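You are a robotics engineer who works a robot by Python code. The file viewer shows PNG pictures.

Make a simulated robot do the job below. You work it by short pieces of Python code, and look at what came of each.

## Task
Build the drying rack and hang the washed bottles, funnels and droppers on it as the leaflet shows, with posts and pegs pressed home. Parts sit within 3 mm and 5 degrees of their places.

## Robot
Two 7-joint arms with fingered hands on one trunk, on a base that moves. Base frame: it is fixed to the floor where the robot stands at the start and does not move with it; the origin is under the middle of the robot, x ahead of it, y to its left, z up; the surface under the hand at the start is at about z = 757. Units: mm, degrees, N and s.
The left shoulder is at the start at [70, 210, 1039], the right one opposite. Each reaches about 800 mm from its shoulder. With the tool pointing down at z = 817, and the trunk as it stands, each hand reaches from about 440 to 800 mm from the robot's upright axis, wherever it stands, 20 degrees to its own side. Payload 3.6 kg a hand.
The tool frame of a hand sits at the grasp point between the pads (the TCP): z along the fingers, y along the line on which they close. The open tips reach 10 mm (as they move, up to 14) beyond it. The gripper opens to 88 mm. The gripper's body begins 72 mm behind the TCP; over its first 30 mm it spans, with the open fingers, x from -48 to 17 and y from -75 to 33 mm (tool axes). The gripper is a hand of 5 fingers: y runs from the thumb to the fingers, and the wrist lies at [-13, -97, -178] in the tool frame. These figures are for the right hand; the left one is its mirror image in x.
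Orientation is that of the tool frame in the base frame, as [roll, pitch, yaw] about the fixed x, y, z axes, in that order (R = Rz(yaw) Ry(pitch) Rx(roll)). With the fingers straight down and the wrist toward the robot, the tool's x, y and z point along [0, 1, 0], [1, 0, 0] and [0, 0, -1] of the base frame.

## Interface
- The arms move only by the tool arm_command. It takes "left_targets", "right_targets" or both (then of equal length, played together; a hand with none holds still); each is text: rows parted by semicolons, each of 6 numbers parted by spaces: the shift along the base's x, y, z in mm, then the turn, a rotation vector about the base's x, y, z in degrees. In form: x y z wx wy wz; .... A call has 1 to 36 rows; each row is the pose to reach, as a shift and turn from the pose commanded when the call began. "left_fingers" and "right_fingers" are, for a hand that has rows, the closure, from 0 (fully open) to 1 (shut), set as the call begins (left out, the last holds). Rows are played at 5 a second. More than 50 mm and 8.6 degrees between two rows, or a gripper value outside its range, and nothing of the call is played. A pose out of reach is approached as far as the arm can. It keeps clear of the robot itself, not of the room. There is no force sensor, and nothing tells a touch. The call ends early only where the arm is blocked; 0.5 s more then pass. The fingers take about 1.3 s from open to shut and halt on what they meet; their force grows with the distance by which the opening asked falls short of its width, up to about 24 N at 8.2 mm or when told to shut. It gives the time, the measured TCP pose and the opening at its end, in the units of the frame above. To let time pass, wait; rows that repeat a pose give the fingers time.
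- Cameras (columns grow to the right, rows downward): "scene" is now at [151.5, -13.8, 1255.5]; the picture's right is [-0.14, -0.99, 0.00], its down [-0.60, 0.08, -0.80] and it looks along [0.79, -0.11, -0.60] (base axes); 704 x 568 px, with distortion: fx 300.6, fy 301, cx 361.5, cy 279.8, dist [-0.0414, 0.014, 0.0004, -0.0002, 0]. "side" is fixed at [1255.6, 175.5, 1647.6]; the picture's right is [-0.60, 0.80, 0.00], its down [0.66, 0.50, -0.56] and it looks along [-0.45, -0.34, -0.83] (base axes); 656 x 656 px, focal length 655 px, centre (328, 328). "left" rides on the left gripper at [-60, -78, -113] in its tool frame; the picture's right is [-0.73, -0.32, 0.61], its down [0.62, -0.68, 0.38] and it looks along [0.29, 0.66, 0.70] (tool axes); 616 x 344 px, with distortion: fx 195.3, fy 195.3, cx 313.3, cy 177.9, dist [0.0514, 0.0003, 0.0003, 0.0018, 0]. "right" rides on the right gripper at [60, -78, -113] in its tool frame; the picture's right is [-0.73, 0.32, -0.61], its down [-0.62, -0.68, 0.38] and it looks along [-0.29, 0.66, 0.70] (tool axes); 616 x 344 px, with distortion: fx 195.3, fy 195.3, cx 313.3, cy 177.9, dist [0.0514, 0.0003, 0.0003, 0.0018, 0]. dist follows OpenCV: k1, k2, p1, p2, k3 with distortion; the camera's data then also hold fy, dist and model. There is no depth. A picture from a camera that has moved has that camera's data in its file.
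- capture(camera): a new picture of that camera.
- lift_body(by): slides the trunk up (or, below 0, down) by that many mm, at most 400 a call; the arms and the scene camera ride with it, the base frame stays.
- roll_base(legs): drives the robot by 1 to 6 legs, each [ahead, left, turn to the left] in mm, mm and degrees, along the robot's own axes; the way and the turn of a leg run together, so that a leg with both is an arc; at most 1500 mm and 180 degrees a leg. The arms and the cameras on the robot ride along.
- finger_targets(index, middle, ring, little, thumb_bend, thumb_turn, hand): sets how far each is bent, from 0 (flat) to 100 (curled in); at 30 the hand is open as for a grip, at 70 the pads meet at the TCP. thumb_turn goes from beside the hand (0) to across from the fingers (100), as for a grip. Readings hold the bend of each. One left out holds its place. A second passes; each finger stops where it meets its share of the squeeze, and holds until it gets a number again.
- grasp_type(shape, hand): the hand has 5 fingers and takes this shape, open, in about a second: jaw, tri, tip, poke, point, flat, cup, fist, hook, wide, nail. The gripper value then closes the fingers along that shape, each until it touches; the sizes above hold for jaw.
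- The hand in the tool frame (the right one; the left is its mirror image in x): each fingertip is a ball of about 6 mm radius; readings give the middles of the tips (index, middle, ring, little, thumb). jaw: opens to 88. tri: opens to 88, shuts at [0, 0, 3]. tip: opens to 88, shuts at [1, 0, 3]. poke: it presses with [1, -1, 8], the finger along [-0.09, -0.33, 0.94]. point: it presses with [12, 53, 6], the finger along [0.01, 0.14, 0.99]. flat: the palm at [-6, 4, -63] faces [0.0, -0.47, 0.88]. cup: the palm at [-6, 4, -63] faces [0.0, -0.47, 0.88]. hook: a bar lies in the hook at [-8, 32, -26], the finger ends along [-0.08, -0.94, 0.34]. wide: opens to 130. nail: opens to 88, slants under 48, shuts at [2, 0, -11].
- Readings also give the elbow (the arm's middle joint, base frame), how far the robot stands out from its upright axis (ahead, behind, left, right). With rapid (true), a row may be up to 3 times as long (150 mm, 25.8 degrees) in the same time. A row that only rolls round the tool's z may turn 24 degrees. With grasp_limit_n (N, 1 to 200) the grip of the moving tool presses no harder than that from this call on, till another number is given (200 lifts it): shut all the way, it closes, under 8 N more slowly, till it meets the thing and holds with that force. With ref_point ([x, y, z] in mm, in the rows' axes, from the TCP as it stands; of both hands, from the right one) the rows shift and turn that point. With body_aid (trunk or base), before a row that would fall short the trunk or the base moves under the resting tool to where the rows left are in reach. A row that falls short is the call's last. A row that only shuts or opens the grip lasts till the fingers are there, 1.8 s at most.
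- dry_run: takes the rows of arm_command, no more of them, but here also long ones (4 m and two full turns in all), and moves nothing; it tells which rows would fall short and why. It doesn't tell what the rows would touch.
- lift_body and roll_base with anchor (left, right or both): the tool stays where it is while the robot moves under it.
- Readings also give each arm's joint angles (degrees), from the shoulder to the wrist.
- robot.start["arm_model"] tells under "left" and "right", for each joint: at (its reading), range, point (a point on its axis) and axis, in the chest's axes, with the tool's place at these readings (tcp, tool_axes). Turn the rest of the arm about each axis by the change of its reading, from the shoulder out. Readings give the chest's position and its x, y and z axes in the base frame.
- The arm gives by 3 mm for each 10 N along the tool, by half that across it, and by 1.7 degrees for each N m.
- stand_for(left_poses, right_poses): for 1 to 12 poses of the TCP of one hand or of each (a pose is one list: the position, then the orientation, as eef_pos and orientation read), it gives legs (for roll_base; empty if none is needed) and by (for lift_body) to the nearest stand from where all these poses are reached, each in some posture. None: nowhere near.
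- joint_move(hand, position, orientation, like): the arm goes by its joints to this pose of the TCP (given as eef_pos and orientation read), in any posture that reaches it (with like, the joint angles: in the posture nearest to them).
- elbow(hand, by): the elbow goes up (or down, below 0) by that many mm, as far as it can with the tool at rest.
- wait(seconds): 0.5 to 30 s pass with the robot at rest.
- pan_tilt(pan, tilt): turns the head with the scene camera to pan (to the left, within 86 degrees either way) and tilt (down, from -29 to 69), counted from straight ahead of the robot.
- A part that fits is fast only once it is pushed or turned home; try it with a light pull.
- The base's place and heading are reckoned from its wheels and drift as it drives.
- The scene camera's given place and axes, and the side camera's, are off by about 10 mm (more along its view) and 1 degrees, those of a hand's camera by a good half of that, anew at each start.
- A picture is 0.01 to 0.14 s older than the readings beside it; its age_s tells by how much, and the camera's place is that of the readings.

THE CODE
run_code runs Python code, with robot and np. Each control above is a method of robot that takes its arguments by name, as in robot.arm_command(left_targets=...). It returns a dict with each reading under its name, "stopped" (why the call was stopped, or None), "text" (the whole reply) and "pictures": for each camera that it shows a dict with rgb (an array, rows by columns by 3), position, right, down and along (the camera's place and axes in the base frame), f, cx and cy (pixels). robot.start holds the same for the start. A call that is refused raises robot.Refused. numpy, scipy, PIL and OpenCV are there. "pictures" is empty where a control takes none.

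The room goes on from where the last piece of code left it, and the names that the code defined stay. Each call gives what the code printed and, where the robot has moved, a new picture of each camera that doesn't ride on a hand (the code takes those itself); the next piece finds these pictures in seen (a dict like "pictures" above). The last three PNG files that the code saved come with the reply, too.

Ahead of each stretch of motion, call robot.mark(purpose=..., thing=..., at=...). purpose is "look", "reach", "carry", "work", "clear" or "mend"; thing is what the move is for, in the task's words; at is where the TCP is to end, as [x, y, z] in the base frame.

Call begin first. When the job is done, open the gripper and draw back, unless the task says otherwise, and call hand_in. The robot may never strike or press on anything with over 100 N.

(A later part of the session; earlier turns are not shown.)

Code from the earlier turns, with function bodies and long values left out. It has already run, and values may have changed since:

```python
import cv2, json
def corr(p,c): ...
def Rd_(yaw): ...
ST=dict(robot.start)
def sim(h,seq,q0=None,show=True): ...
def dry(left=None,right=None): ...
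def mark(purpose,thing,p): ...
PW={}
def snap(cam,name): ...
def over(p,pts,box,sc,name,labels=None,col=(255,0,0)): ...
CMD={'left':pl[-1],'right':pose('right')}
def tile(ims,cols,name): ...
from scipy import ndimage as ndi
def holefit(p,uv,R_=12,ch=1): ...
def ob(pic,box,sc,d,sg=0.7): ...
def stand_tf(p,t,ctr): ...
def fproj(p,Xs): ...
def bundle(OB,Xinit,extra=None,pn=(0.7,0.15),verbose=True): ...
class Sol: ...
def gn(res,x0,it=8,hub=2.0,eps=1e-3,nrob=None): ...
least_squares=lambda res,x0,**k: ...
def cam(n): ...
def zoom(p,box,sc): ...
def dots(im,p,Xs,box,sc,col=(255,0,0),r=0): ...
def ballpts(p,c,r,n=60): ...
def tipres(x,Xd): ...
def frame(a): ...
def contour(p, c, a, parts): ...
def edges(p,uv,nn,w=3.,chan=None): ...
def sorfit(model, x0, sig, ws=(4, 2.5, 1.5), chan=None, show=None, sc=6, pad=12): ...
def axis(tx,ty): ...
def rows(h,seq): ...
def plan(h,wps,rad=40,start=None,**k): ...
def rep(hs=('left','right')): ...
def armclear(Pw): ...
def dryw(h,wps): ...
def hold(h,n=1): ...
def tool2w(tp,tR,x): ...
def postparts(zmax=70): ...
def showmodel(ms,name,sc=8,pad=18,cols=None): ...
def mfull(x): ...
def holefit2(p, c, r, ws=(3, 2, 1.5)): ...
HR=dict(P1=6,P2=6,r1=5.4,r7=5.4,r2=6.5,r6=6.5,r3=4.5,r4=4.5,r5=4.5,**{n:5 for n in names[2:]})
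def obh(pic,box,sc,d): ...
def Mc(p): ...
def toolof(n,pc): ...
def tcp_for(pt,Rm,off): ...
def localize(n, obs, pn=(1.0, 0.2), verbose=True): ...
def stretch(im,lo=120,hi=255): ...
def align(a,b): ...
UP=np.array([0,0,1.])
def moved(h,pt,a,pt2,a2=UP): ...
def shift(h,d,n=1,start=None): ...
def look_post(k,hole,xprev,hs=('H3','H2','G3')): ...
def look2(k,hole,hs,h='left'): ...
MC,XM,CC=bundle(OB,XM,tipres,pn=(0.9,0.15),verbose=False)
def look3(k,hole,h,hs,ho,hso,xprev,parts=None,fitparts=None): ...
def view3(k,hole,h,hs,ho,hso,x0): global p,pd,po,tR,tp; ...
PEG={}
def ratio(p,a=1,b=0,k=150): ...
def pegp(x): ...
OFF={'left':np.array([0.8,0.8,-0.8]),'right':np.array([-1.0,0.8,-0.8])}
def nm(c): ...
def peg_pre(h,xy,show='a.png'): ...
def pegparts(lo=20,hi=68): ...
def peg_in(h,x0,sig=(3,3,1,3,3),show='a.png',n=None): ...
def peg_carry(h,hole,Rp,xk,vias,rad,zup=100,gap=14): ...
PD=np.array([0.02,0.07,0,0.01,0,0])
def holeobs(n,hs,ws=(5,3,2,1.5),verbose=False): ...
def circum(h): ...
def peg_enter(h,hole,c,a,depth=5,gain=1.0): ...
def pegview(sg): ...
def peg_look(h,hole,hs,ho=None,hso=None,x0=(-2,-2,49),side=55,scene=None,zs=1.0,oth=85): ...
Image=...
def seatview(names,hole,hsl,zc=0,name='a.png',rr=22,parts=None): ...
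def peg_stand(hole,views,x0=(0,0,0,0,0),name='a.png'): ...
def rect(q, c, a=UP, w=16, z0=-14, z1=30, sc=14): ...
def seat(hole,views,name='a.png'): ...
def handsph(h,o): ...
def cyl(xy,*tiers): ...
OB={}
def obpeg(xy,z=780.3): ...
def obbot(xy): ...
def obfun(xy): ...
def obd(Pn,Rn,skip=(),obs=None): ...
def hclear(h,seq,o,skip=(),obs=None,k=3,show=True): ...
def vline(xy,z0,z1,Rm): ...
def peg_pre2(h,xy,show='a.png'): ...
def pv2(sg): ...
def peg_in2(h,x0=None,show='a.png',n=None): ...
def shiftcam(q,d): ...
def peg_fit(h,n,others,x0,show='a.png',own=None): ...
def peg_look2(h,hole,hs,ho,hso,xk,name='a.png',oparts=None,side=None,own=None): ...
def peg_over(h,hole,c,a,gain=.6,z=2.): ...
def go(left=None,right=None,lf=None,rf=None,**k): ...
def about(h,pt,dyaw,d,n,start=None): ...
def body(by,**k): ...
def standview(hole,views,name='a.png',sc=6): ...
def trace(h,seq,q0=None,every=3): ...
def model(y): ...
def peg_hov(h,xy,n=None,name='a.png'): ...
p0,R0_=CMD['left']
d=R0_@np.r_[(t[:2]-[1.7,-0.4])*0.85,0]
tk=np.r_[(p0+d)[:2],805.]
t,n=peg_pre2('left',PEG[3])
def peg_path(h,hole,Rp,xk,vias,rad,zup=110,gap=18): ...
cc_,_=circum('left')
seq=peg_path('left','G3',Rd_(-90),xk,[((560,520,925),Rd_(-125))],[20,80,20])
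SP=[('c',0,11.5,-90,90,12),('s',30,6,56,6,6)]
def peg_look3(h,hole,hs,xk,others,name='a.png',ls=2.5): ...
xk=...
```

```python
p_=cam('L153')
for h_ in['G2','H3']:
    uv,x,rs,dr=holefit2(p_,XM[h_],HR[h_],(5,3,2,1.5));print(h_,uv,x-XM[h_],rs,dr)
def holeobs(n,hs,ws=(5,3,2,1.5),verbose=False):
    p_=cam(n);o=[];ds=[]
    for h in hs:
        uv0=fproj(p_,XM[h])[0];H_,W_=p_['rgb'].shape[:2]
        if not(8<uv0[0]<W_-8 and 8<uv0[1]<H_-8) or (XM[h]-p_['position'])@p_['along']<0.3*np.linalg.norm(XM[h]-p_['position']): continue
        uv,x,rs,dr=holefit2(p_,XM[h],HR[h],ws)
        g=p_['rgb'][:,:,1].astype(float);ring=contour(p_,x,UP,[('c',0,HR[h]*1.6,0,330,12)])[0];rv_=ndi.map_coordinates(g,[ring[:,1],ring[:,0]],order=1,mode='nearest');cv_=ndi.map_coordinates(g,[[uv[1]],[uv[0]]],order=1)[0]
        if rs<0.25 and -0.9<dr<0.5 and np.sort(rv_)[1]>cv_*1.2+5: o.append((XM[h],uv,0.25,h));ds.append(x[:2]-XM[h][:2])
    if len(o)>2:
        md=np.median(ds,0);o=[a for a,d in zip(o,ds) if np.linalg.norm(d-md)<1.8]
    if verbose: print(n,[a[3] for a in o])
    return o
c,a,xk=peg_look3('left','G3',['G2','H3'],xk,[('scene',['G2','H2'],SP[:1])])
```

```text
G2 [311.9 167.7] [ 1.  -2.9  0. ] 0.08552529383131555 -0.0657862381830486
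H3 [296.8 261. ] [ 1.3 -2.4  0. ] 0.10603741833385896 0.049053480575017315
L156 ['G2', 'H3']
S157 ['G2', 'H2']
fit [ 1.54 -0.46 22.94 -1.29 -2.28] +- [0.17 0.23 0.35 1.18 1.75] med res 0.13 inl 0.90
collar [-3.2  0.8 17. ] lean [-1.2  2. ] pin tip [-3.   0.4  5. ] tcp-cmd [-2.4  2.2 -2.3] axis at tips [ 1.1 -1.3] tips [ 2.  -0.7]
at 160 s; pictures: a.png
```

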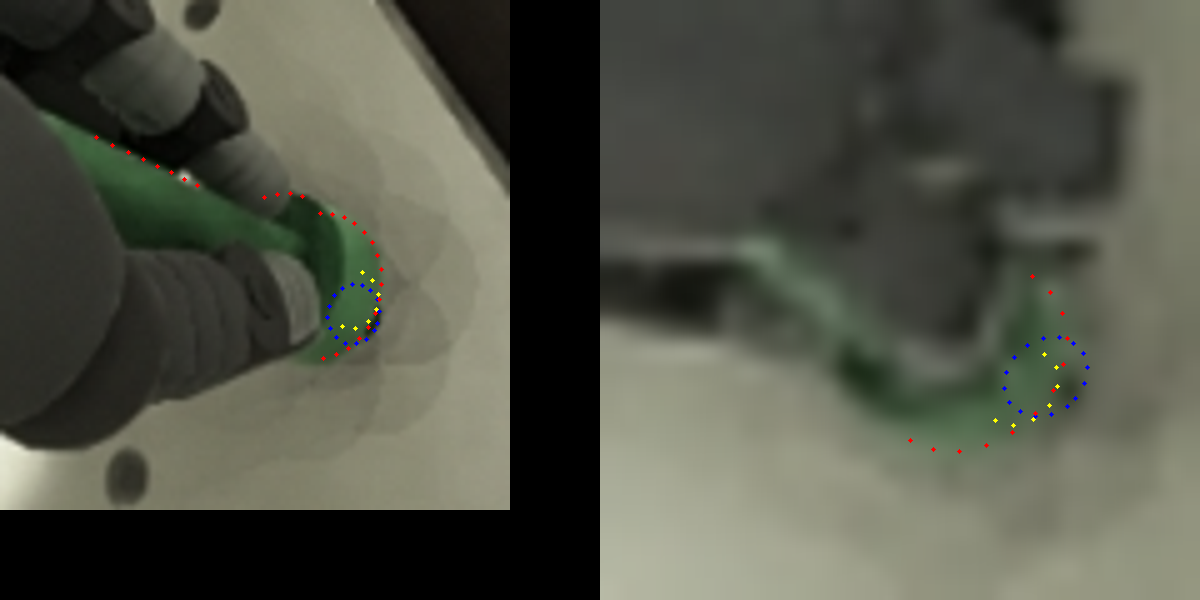

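```python
mark('work','peg',XM['G3']+[0,0,21])
peg_over('left','G3',c,a,gain=.3,z=2)
c,a,xk=peg_look3('left','G3',['G2','H3'],np.r_[xk[:3],0,0],[('scene',['G2','H2'],SP[:1])],ls=1.5)
```

```text
left [560.2 804.7 818.2] err [-1.9  1.3 -1.4] [ 0.1  0.2 -0.2] open 2.7 q [  35   82  -91   92  141  -36 -117] elbow [ 420  949 1240] leaf 55
t 161.1 chest z 1296.0 stopped None
L158 ['G2', 'H3']
S159 ['G2', 'H2']
fit [ 2.27 -2.05 24.51 -0.25 -0.84] +- [0.16 0.21 0.36 0.79 1.15] med res 0.17 inl 0.93
collar [ 0.1  0.9 13.9] lean [0.4 0.2] pin tip [0.  0.9 1.9] tcp-cmd [-2.7  1.3 -0.9] axis at tips [ 2.2 -2.4] tips [ 2.  -0.7]
at 161 s; pictures: scene, side, a.png
```

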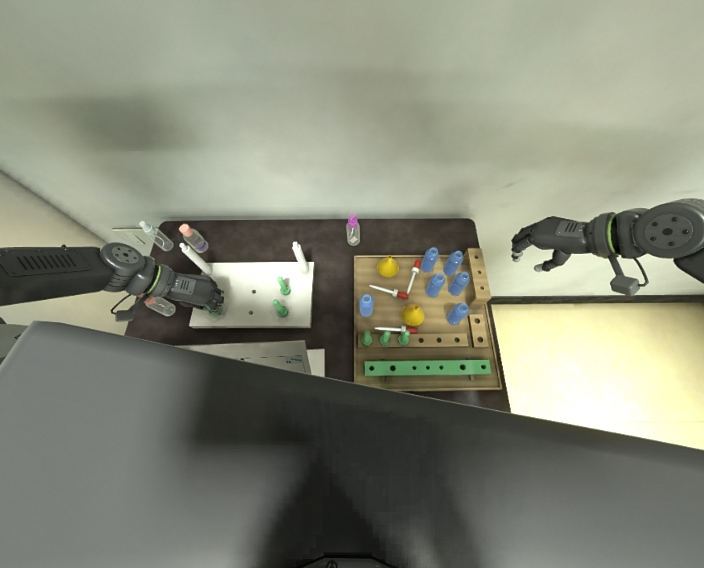

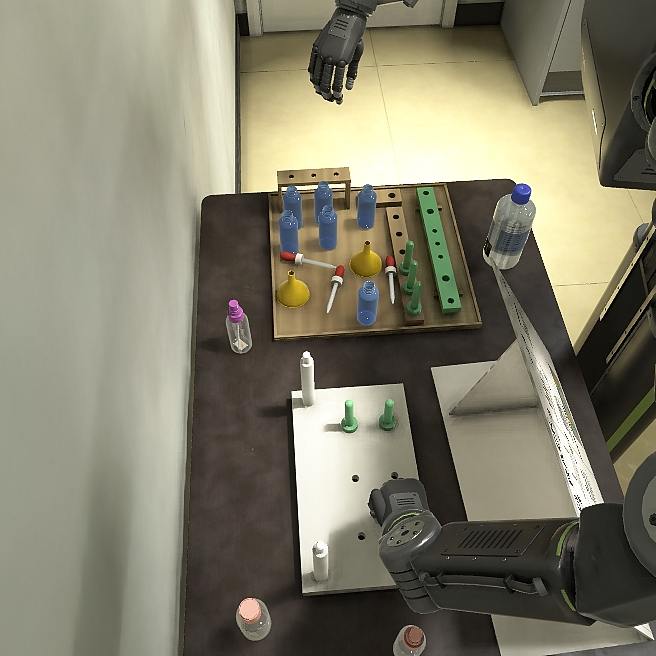

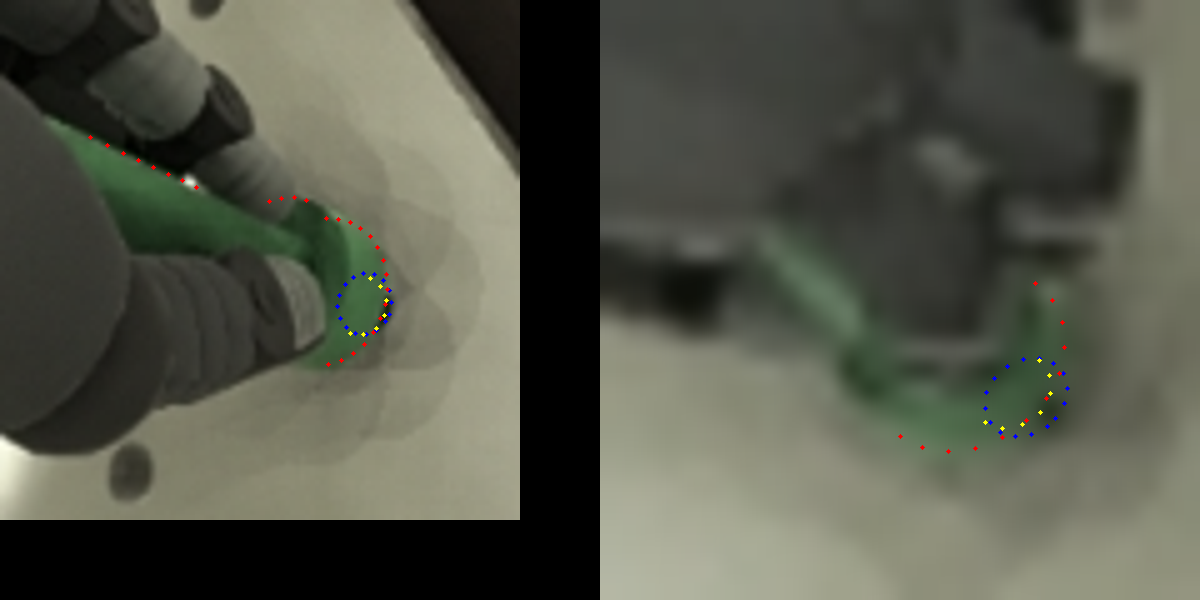

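```python
seq=shift('left',[0,-0.7,-0.7],1);seq+=shift('left',[0,0,-8],4,seq[-1])
go(left=seq)
c,a,xk=peg_look3('left','G3',['G2','H3'],np.r_[xk[:3],0,0],[('scene',['G2','H2'],SP[:1])],ls=1.5)
```

```text
left [562.1 805.3 809.7] err [ 0.1  2.6 -1.2] [ 0.1  0.1 -0.1] open 5.0 q [  34   81  -91   91  142  -35 -118] elbow [ 419  949 1230] leaf 53
t 162.7 chest z 1296.0 stopped None
L160 ['G2']
S161 ['G2', 'H2']
fit [ 1.83 -0.34 22.16  1.97 -1.73] +- [0.17 0.2  0.35 0.83 1.11] med res 0.14 inl 0.93
collar [ 1.1 -0.5  6.8] lean [2.6 1. ] pin tip [ 0.5 -0.7 -5.2] tcp-cmd [-1.3  2.4 -1.6] axis at tips [ 2.5 -0.9] tips [ 2.3 -1. ]
at 163 s; pictures: scene, side, a.png
```

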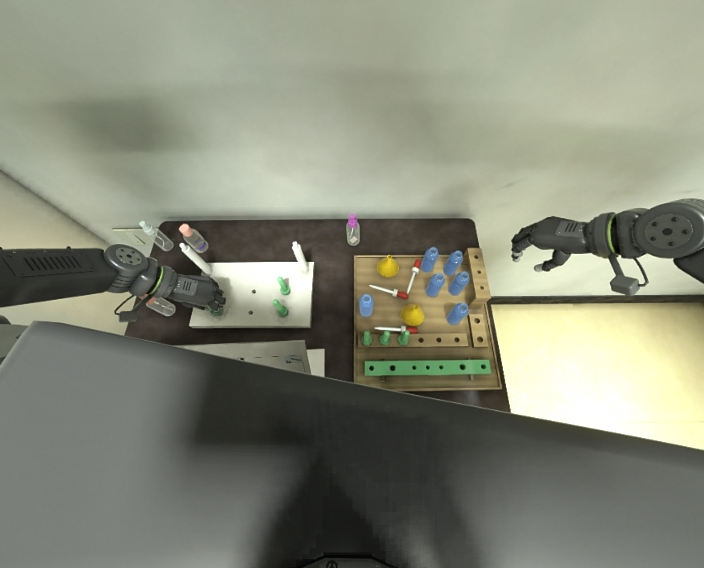

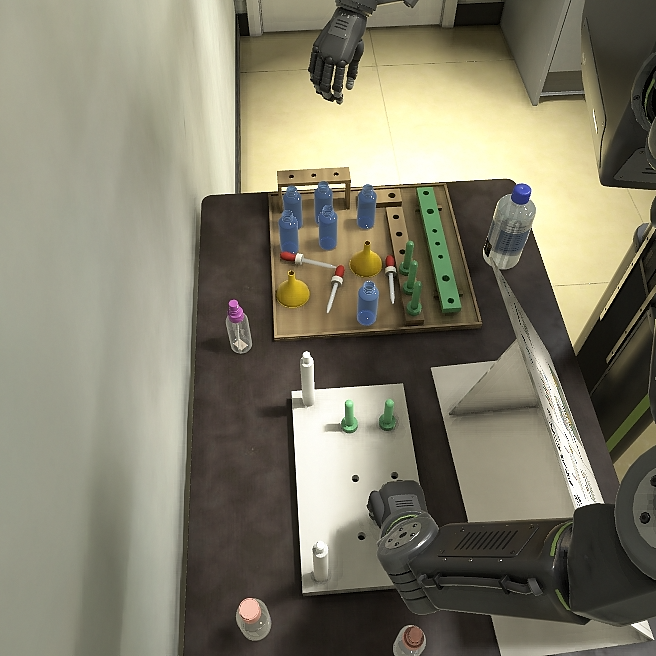

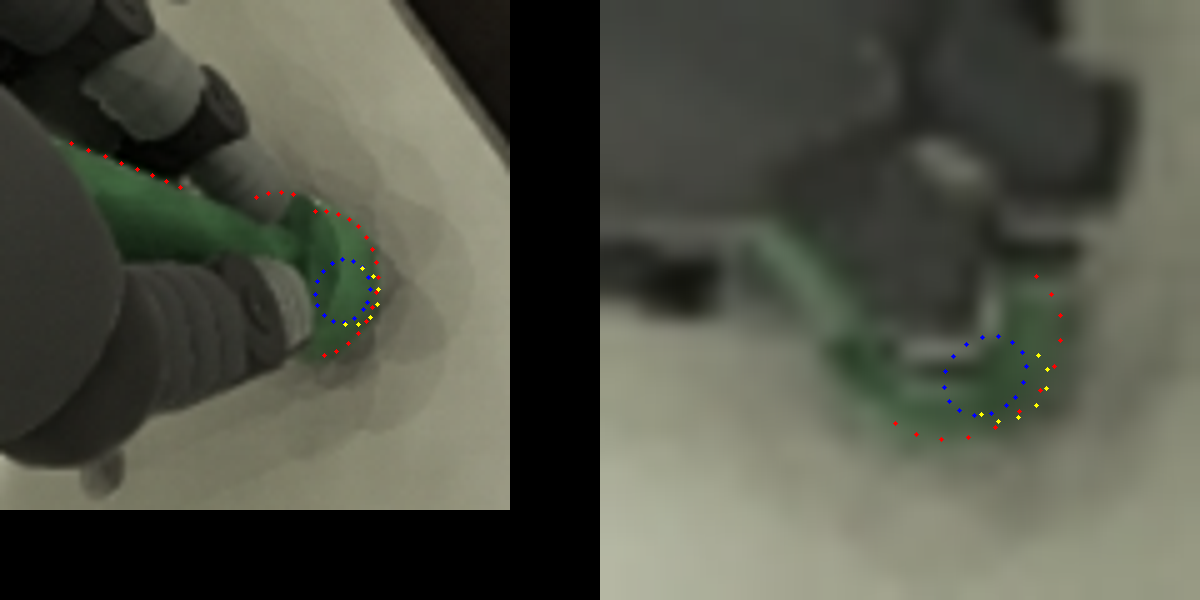

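```python
seq=shift('left',[-1.3,-0.4,-1.5],1);seq+=shift('left',[0,0,-8],3,seq[-1]);seq+=shift('left',[0,0,-12],4,seq[-1])
go(left=seq);print(ST['left_fingertips'])
seat('G3',[('left',['G2','H3']),('scene',['G2','H2'])])
```

```text
left [560.2 802.6 798.1] err [-0.5  0.3  8.7] [-0.   0.1  0. ] open 5.8 q [  36   78  -94   88  145  -35 -122] elbow [ 429  943 1224] leaf 48
t 164.6 chest z 1298.0 stopped None
[[-4.8, 3.5, 3.2], [8.5, 4.6, 3.7], [22.8, 0.0, -0.5], [36.5, 1.6, -9.4], [0.2, -13.1, 1.8]]
L162 []
Traceback (most recent call last):
  File "code46", line 6, in localize
    so=gn(res,np.zeros(6),nrob=2*len(obs));pc=corr(p0,so.x)
  File "code18", line 6, in gn
    r=res(x);J=np.empty((len(r),len(x)))
  File "code46", line 5, in res
    def res(x): return np.r_[((fproj(corr(p0,x),Xs)-uv)/sg[:,None]).ravel(),x/([pn[0]]*3+[pn[1]]*3)]
                               ~~~~~^^^^^^^^^^^^^^^
  File "code17", line 49, in fproj
    c=(np.atleast_2d(Xs)-p['position'])@np.array([p['right'],p['down'],p['along']]).T;x=c[:,0]/c[:,2];y=c[:,1]/c[:,2];k=dist_of(p);r2=x*x+y*y
       ~~~~~~~~~~~~~~~~~^~~~~~~~~~~~~~
ValueError: operands could not be broadcast together with shapes (1,0) (3,)
at 165 s; pictures: scene, side
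```

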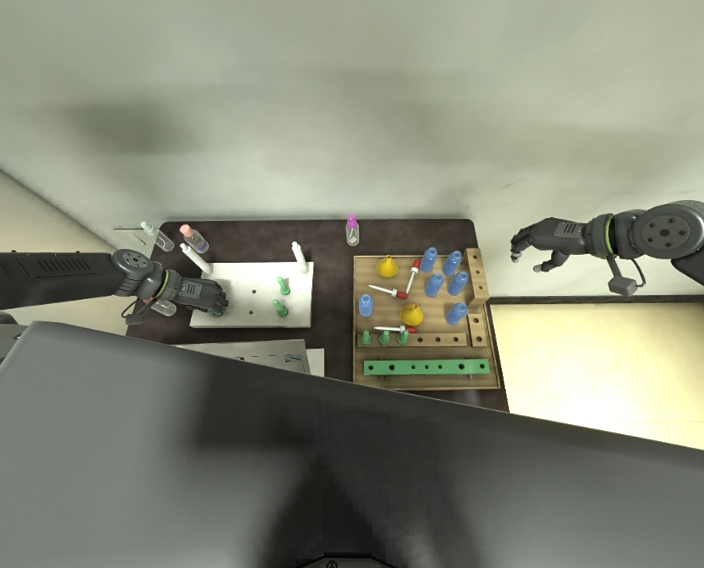

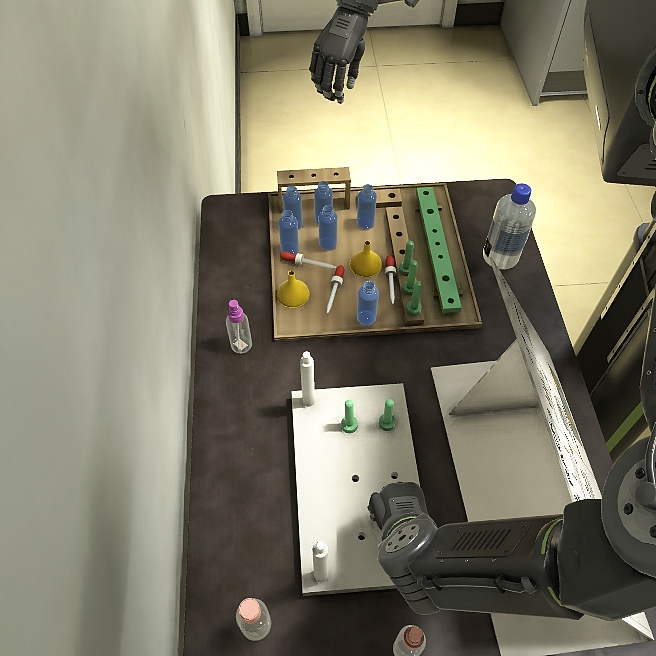

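```python
_loc0=localize
def localize(n,obs,pn=(1.0,0.2),verbose=True): return _loc0(n,obs,pn,verbose) if len(obs) else cam(n)
seat('G3',[('left',['G2','H3']),('scene',['G2','H2'])],name='b.png')
go(left=shift('left',[0,1.2,17.5],4));print(ST['left_fingertips'])
seat('G3',[('left',['G2','H3']),('scene',['G2','H2'])])
```

```text
L163 []
elev 55.4 az 129 d 153
S164 ['G2', 'H2']
elev 58.8 az -123 d 813
left [559.2 804.2 802.5] err [-1.5  0.7 -4.4] [-0.   0.2 -0.2] open 2.8 q [  36   80  -94   89  144  -35 -120] elbow [ 426  946 1229] leaf 50
t 165.9 chest z 1297.0 stopped None
[[-5.4, 6.0, 4.6], [9.7, 5.3, 4.1], [22.8, 0.0, -0.5], [36.5, 1.6, -9.4], [0.2, -10.5, 2.9]]
L165 []
elev 56.1 az 127 d 156
S166 ['G2', 'H2']
elev 59.1 az -123 d 809
at 166 s; pictures: scene, side, b.png, a.png
```

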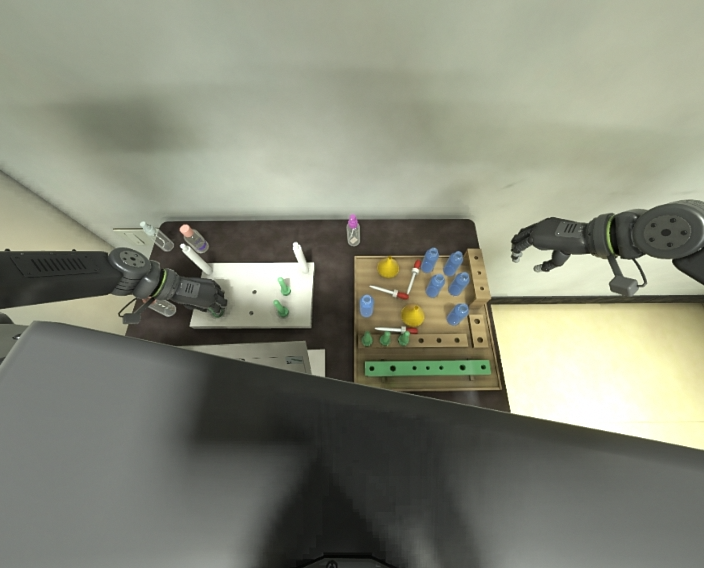

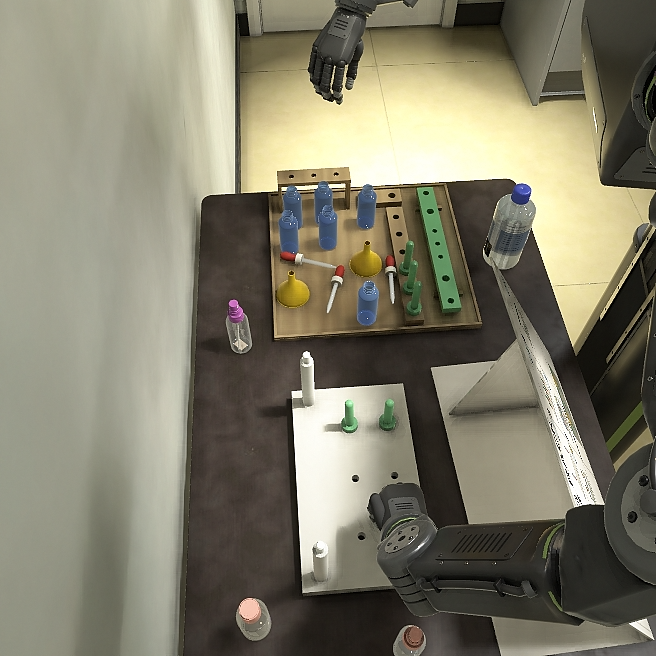

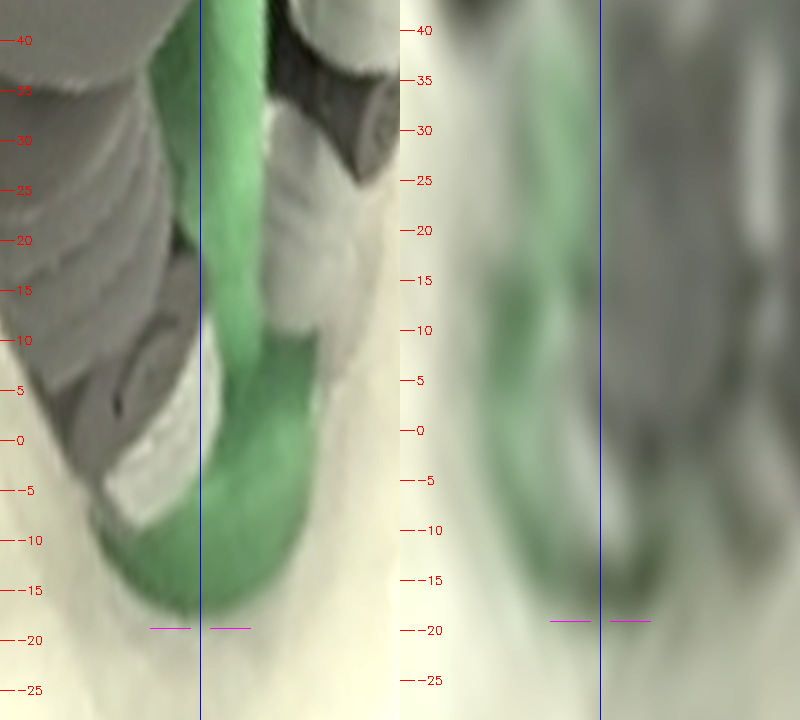

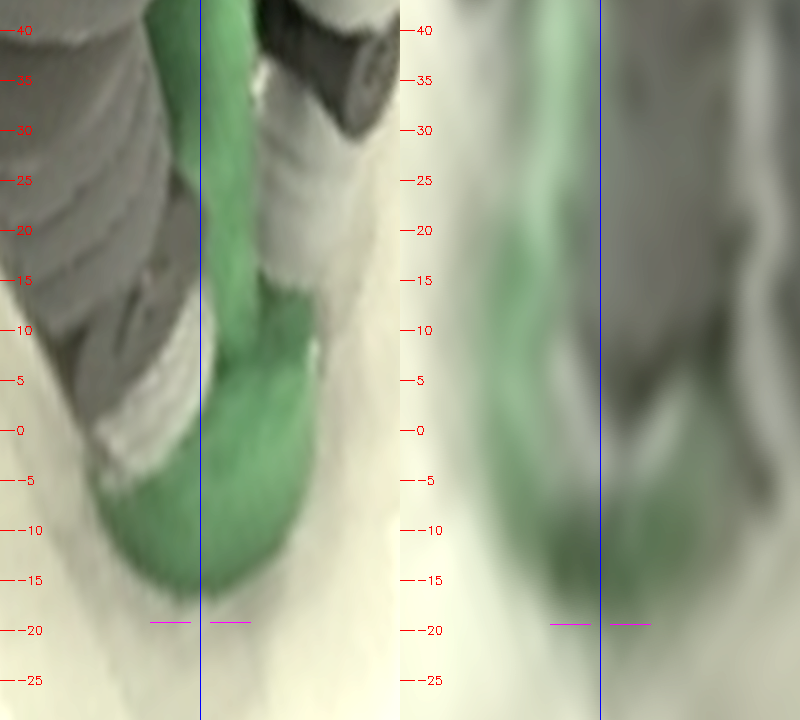

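```python
mark('clear','peg',CMD['left'][0]+[0,0,100])
go(left=hold('left',1),lf=0.66)
OB['G3']=obpeg(XM['G3'])
def peg_fetch(i,yaw,vias,off=(1.2,3.,-2.)):
    p0,R0_=CMD['left'];Rk=Rd_(yaw);tk=tcp_for(np.r_[PEG[i],803.],Rk,[1.7,-.4,0])-np.array(off)+[0.6,-1,0]
    s=plan('left',[(np.r_[p0[:2],905],R0_)]+vias+[(tk+[0,0,105],Rk),(tk+[0,0,68],Rk)],rad=[22]+[90]*len(vias)+[25])
    ext=s+shift('left',[0,0,-68],3,s[-1]);sim('left',ext);hclear('left',ext,30,k=5);dry(left=ext);return s,tk
seq,tk=peg_fetch(4,-155,[((565,540,915),Rd_(-125))])
```

```text
left [560.9 803.3 802.8] err [ 0.2 -0.2 -4.1] [-0.   0.1 -0.1] open 28.2 q [  36   80  -94   90  144  -35 -120] elbow [ 423  945 1232] leaf 51
t 167.3 chest z 1299.0 stopped None
left n 20 fails [] clear arm/hand/water/wall [ 55.  53.  92. 174.] q [ 49.  12. -96.  80.  90. -61. -84.] elbow [ 554.  657. 1095.]
left clear G3:6 k4:6 d1:7 k5:17 rail:21
DRY: every row is in reach
at 167 s; pictures: scene, side
```

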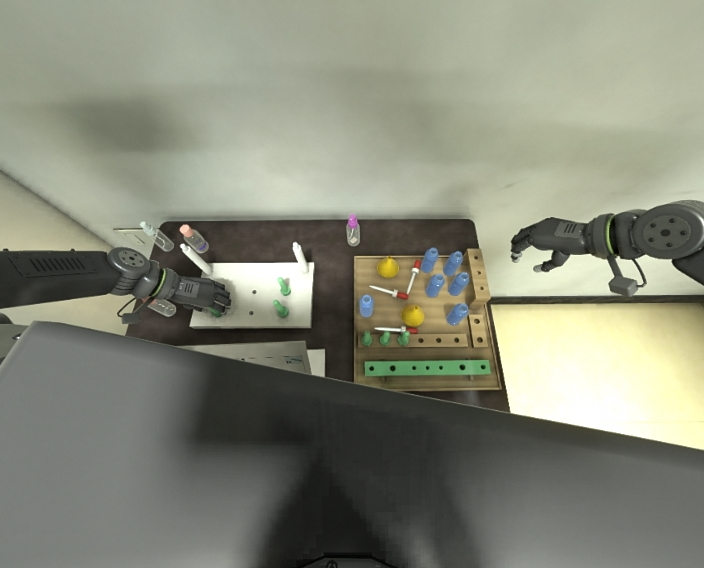

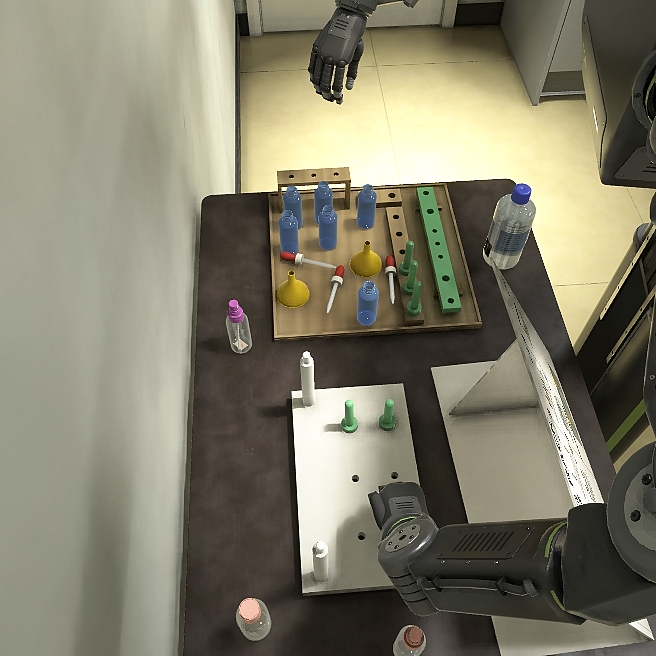

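```python
mark('work','peg',CMD['left'][0]+[0,0,9])
seat('G3',[('left',['G2','H3']),('scene',['G2','H2'])],name='b.png')
go(left=hold('left',1),lf=1,grasp_limit_n=5)
go(left=shift('left',[0,0,8],3));print(ST['left_fingertips'])
seat('G3',[('left',['G2','H3']),('scene',['G2','H2'])])
```

```text
L167 []
elev 55.8 az 127 d 159
S168 ['G2', 'H2']
elev 59.1 az -123 d 809
left [560.6 803.3 802.7] err [-0.2 -0.2 -4.2] [-0.   0.1 -0.2] open 2.6 q [  36   80  -94   90  144  -35 -120] elbow [ 424  950 1233] leaf 51
t 168.7 chest z 1299.0 stopped None
left [561.  804.6 810.1] err [ 0.3  1.1 -4.8] [-0.   0.1 -0.2] open 1.0 q [  36   81  -94   91  143  -35 -119] elbow [ 420  948 1235] leaf 53
t 169.9 chest z 1299.0 stopped None
[[-4.2, 3.3, 4.1], [9.9, 7.8, 3.8], [22.9, 0.6, -0.2], [36.2, 1.0, -10.3], [0.2, -10.9, 3.4]]
L169 ['G2']
elev 57.6 az 127 d 165
S170 ['G2', 'H2']
elev 59.1 az -123 d 809
at 170 s; pictures: scene, side, b.png, a.png
```

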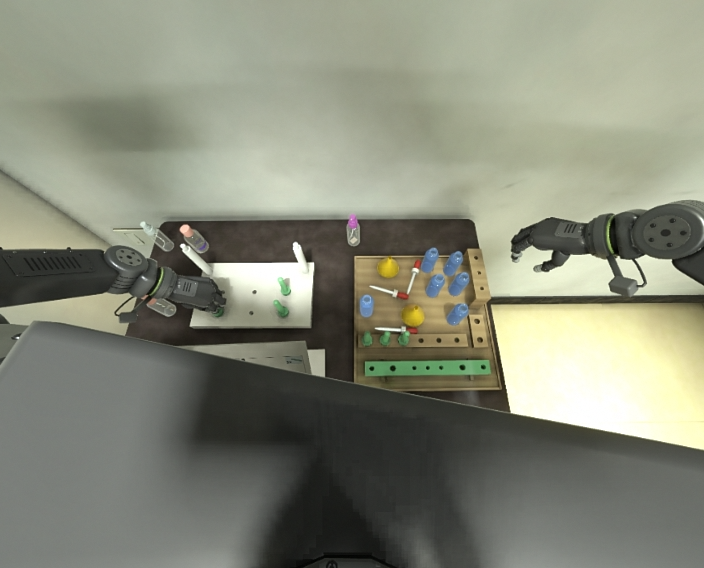

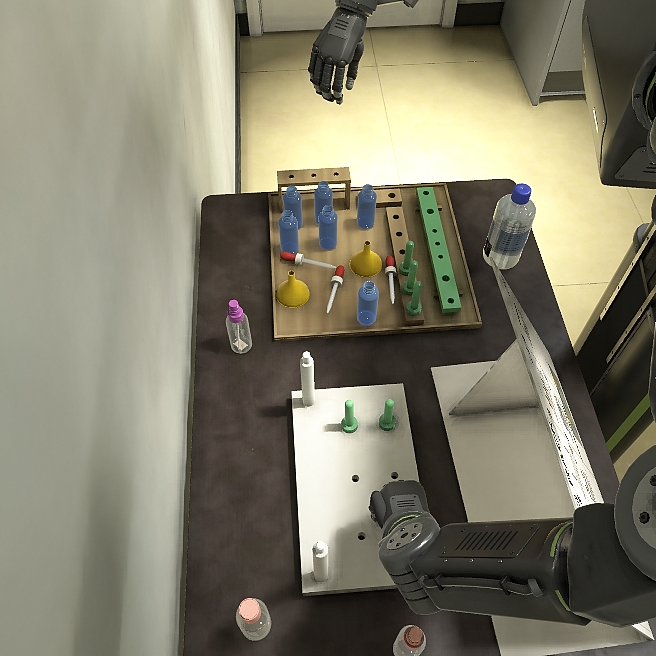

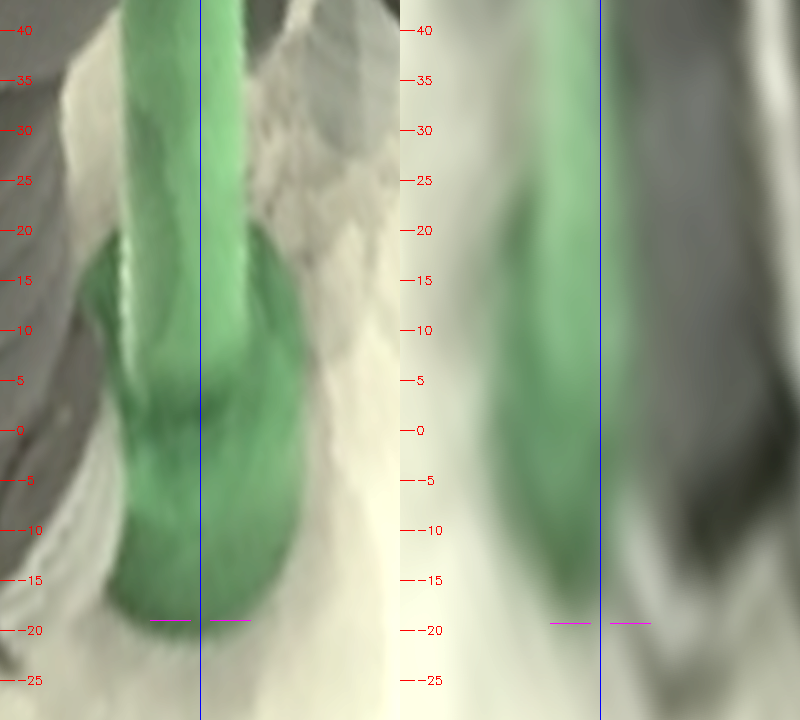

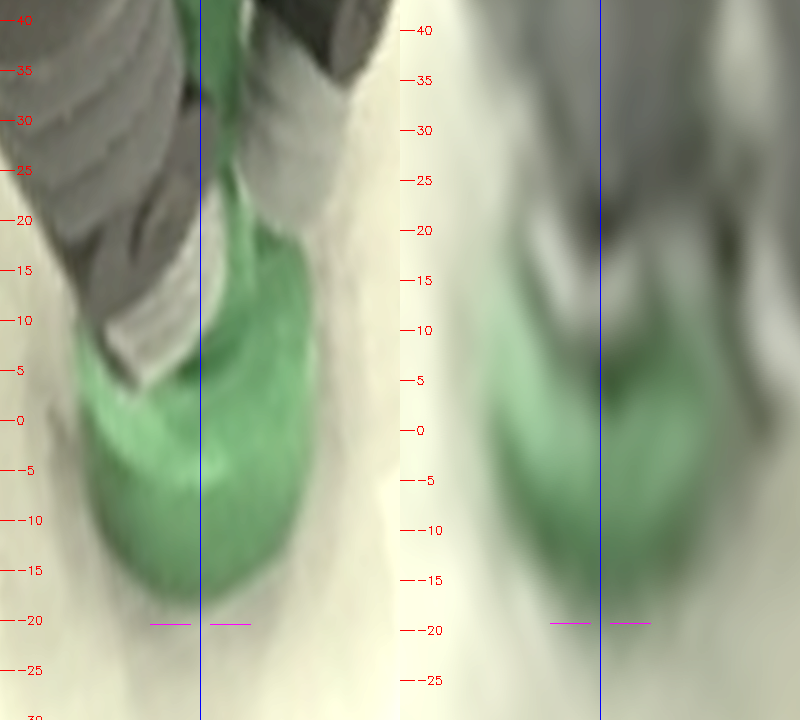

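```python
mark('clear','peg',CMD['left'][0]+[0,0,90])
go(left=hold('left',1),lf=0.66)
seq,tk=peg_fetch(4,-155,[((565,540,915),Rd_(-125))])
mark('reach','peg',tk)
go(left=seq)
t=peg_hov('left',PEG[4])
```

```text
left [560.7 804.8 812.9] err [-0.1  1.3 -2. ] [-0.   0.1 -0.1] open 30.7 q [  37   81  -94   91  142  -35 -119] elbow [ 420  950 1237] leaf 54
t 171.4 chest z 1299.0 stopped None
left n 20 fails [] clear arm/hand/water/wall [ 58.  54.  92. 174.] q [ 49.  12. -96.  80.  90. -61. -84.] elbow [ 554.  657. 1094.]
left clear G3:6 k4:6 d1:7 k5:17 rail:21
DRY: every row is in reach
left [495.3 360.7 871.7] err [ 1.3  1.6 -1.3] [-0.   0.1  0.1] open 30.6 q [ 56  16 -95  94  92 -64 -74] elbow [ 574  677 1122] leaf 100
t 176.1 chest z 1297.0 stopped None
fit [495.25 359.96 778.99] +- [0.17 0.31 0.46] med res 0.30 inl 1.00
peg in tool [0.7 0.4 0. ] map offset [-0.5 -1.8] z 778.9917648685054
at 176 s; pictures: scene, side, a.png
```

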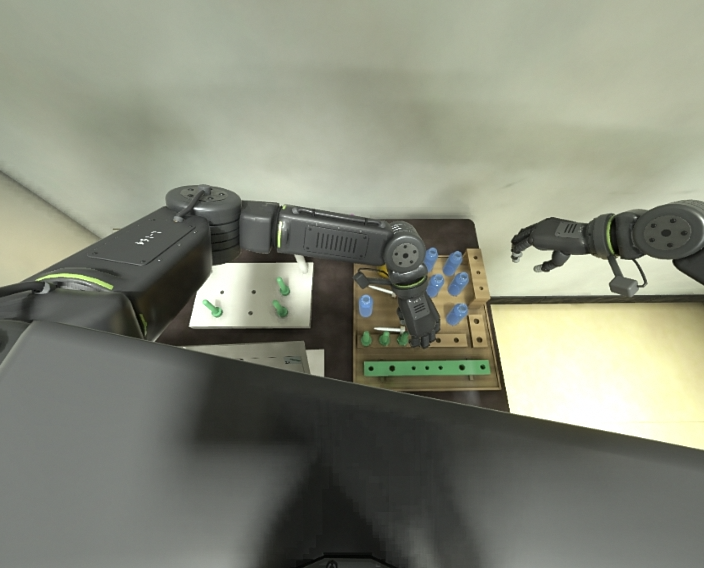

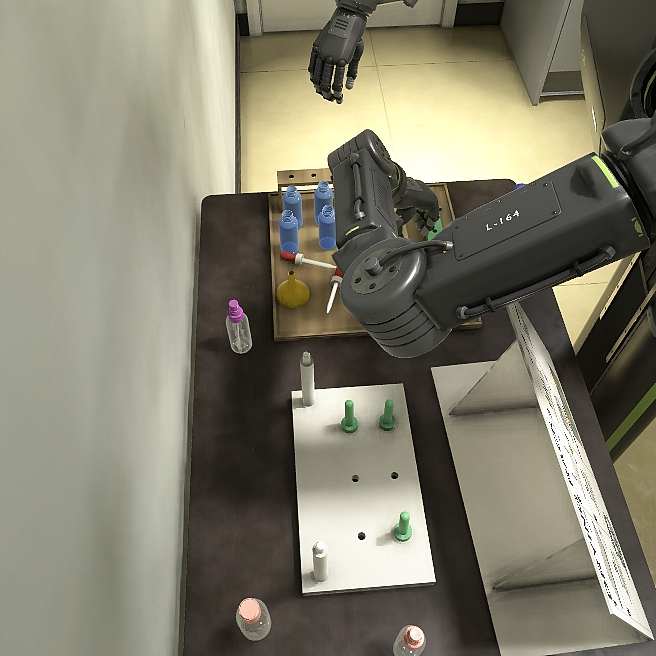

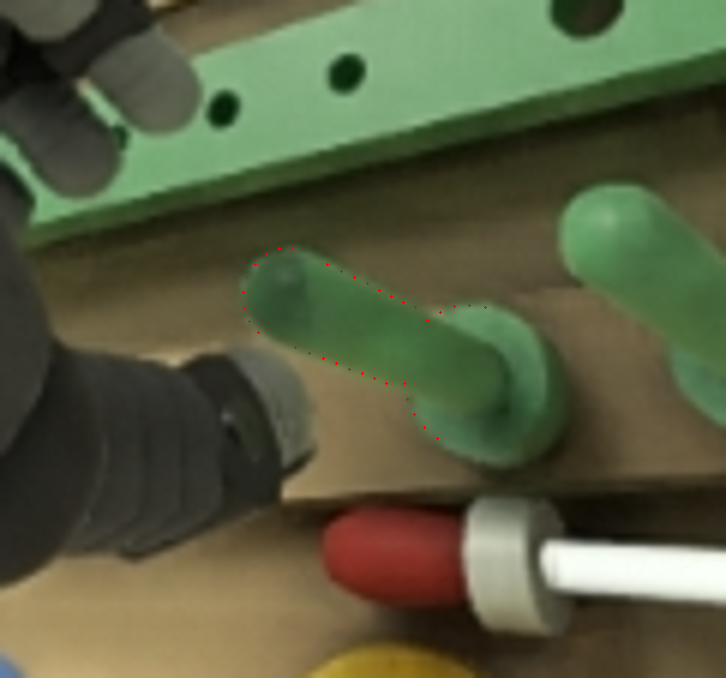

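```python
def peg_take(i,t):
    p0,R0_=CMD['left'];d=R0_@np.r_[(t[:2]-[1.7,-0.4])*0.85,0];tk=np.r_[(p0+d)[:2],805.]
    go(left=plan('left',[(p0+d+[0,0,-15],R0_),(tk,R0_)],rad=8,vend=(14,15)))
    t,n=peg_pre2('left',PEG[i]);assert abs(t[0]-1.7)<1.8 and abs(t[1]+.4)<2.5
    go(left=hold('left',1),lf=1,grasp_limit_n=6);print(ST['left_fingertips'],circum('left'));OB.pop('k%d'%i,None)
    return np.r_[circum('left')[0],23.5,0,0]
xk=peg_take(4,t)
OFF['left']=np.array([-1.8,1.6,-1.6])
seq=peg_path('left','G2',Rd_(-90),xk,[((560,520,925),Rd_(-125))],[20,80,20])
```

```text
left [492.6 359.3 802.8] err [-0.4 -0.3 -2.2] [0.  0.2 0. ] open 30.6 q [ 49  12 -97  81  90 -61 -83] elbow [ 554  661 1091] leaf 64
t 177.4 chest z 1297.0 stopped None
fit [496.85 361.02 780.6 ] +- [0.22 0.36 0.66] med res 0.27 inl 0.94
peg in tool [ 0.2 -4.5 -0. ] offset [ 1.1 -0.7] collar bottom in tool 22.203765382809934
Traceback (most recent call last):
  File "code138", line 7, in <module>
    xk=peg_take(4,t)
  File "code138", line 4, in peg_take
    t,n=peg_pre2('left',PEG[i]);assert abs(t[0]-1.7)<1.8 and abs(t[1]+.4)<2.5
                                       ^^^^^^^^^^^^^^^^^^^^^^^^^^^^^^^^^^^^^^
AssertionError
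at 177 s; pictures: scene, side, a.png
```

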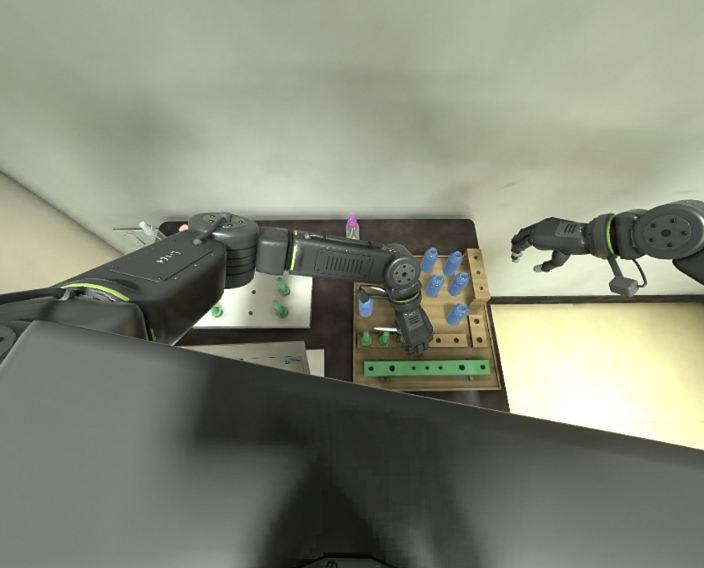

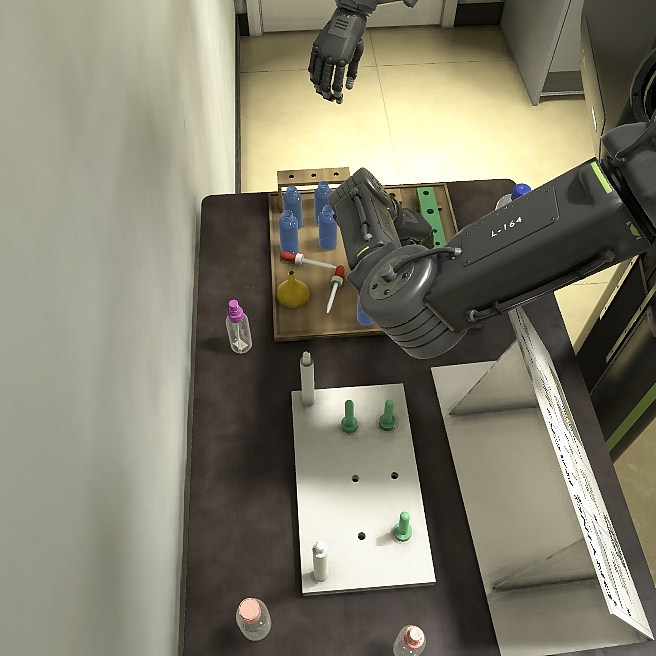

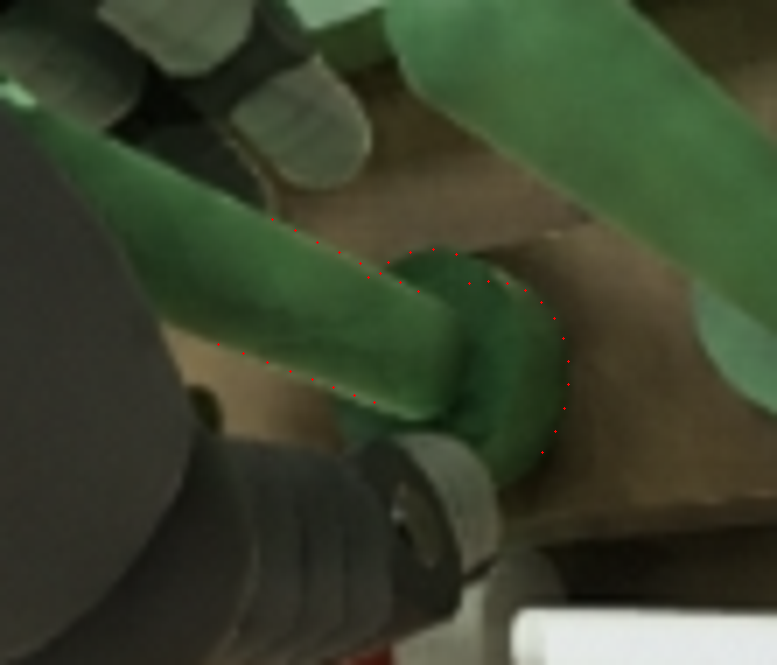

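```python
def peg_close(i,t):
    p0,R0_=CMD['left'];d=R0_@np.r_[(t[:2]-[1.7,-0.8])*0.85,0]
    if np.linalg.norm(d)>1.2: s=shift('left',d,2);s+=[s[-1]]*5
    else: s=hold('left',1)
    go(left=s,lf=1,grasp_limit_n=6);print(ST['left_fingertips'],circum('left'));OB.pop('k%d'%i,None)
    return np.r_[circum('left')[0],23.5,0,0]
xk=peg_close(4,np.array([0.2,-4.5,0]))
OFF['left']=np.array([-1.8,1.6,-1.6])
seq=peg_path('left','G2',Rd_(-90),xk,[((560,520,925),Rd_(-125))],[20,80,20])
_=peg_in2('left')
```

```text
left [496.2 362.3 802.6] err [ 0.9  0.2 -2.4] [-0.   0.1  0.1] open 4.7 q [ 49  13 -96  81  90 -61 -84] elbow [ 561  662 1094] leaf 65
t 178.9 chest z 1297.0 stopped None
[[-5.0, 7.0, 4.2], [8.7, 6.2, 3.6], [22.8, 1.5, 0.3], [35.6, 2.1, -10.2], [0.6, -12.2, 3.0]] (array([ 1.4, -1.6]), np.float64(10.670393887301325))
left n 23 fails [] clear arm/hand/water/wall [ 43.  50.  93. 179.] q [  33.   73.  -90.   95.  128.  -26. -102.] elbow [ 438.  930. 1200.]
left clear d1:13 k5:15 G3:29 rail:31
DRY: every row is in reach
peg clear [(18, 'd1'), (24, 'k5'), (24, 'G1')]
fit [ 0.61 -0.62 23.38 -1.14 -3.89] +- [0.25 0.38 0.66 1.2  1.72] med res 0.20 inl 0.82
axis at tips [ 0.2 -2. ] tips [ 1.4 -1.6]
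at 179 s; pictures: scene, side, a.png
```

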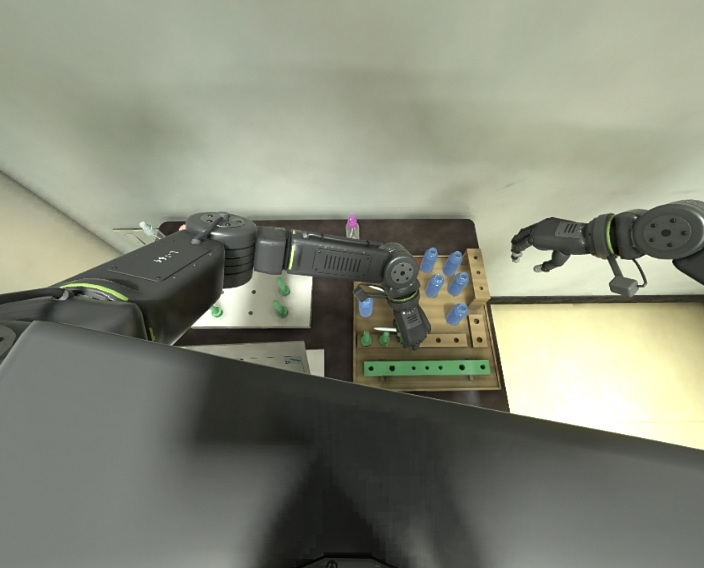

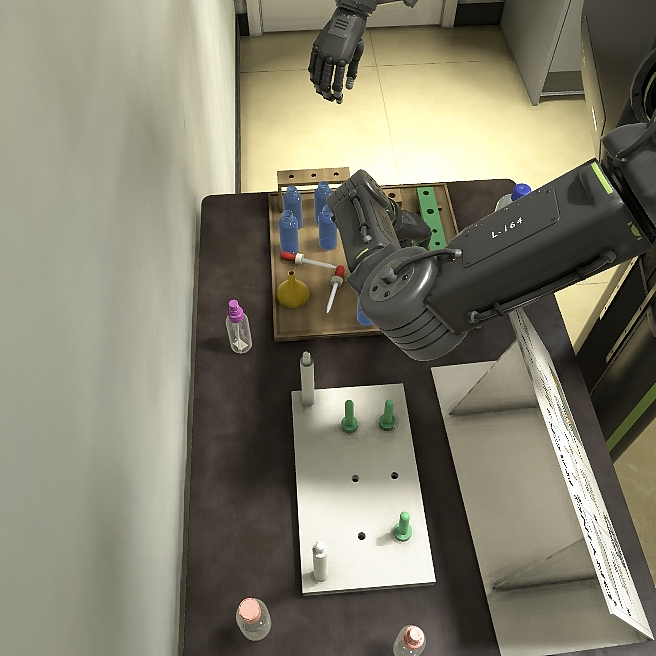

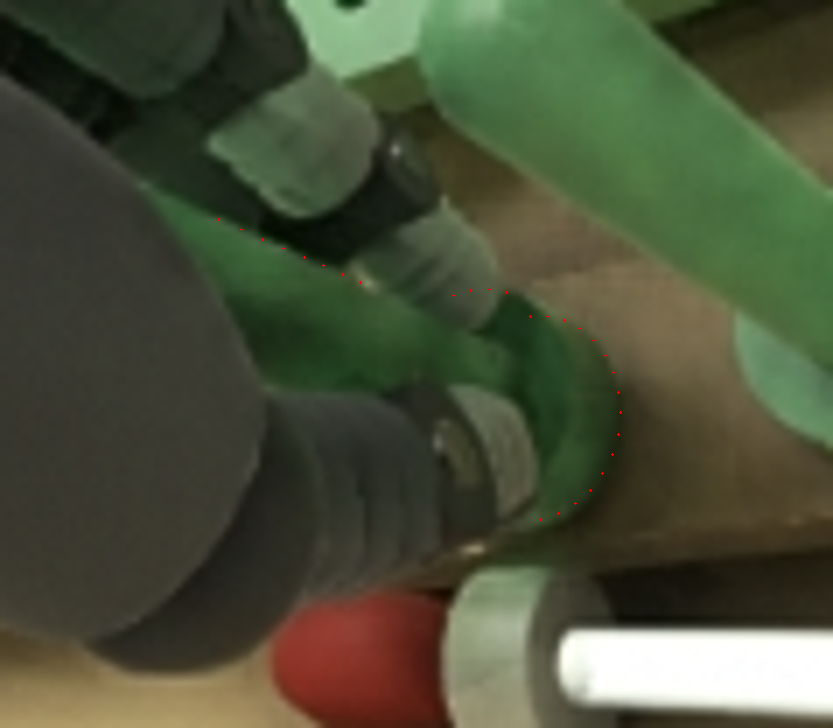

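```python
mark('carry','peg',XM['G2']+[0,0,23])
go(left=seq)
c,a,xk=peg_look3('left','G2',['H2','H3'],np.r_[circum('left')[0],23.5,0,0],[('scene',['H2','H3'],SP[:1])],ls=1.5)
```

```text
left [562.2 723.9 821.2] err [-0.2  0.9 -2.2] [-0.2  0.1 -0.2] open 5.2 q [ 36  78 -90 103 124 -27 -96] elbow [ 428  945 1225] leaf 54
t 184.6 chest z 1295.0 stopped None
L174 ['H2']
S175 []
fit [ 0.77 -1.35 23.47 -1.49  1.35] +- [0.19 0.25 0.45 0.74 1.22] med res 0.15 inl 0.95
collar [ 1.1  0.  17. ] lean [-1.4 -1.2] pin tip [1.4 0.3 5. ] tcp-cmd [-0.1  1.9 -2.7] axis at tips [ 0.2 -0.9] tips [ 2.5 -0.6]
at 185 s; pictures: scene, side, a.png
```

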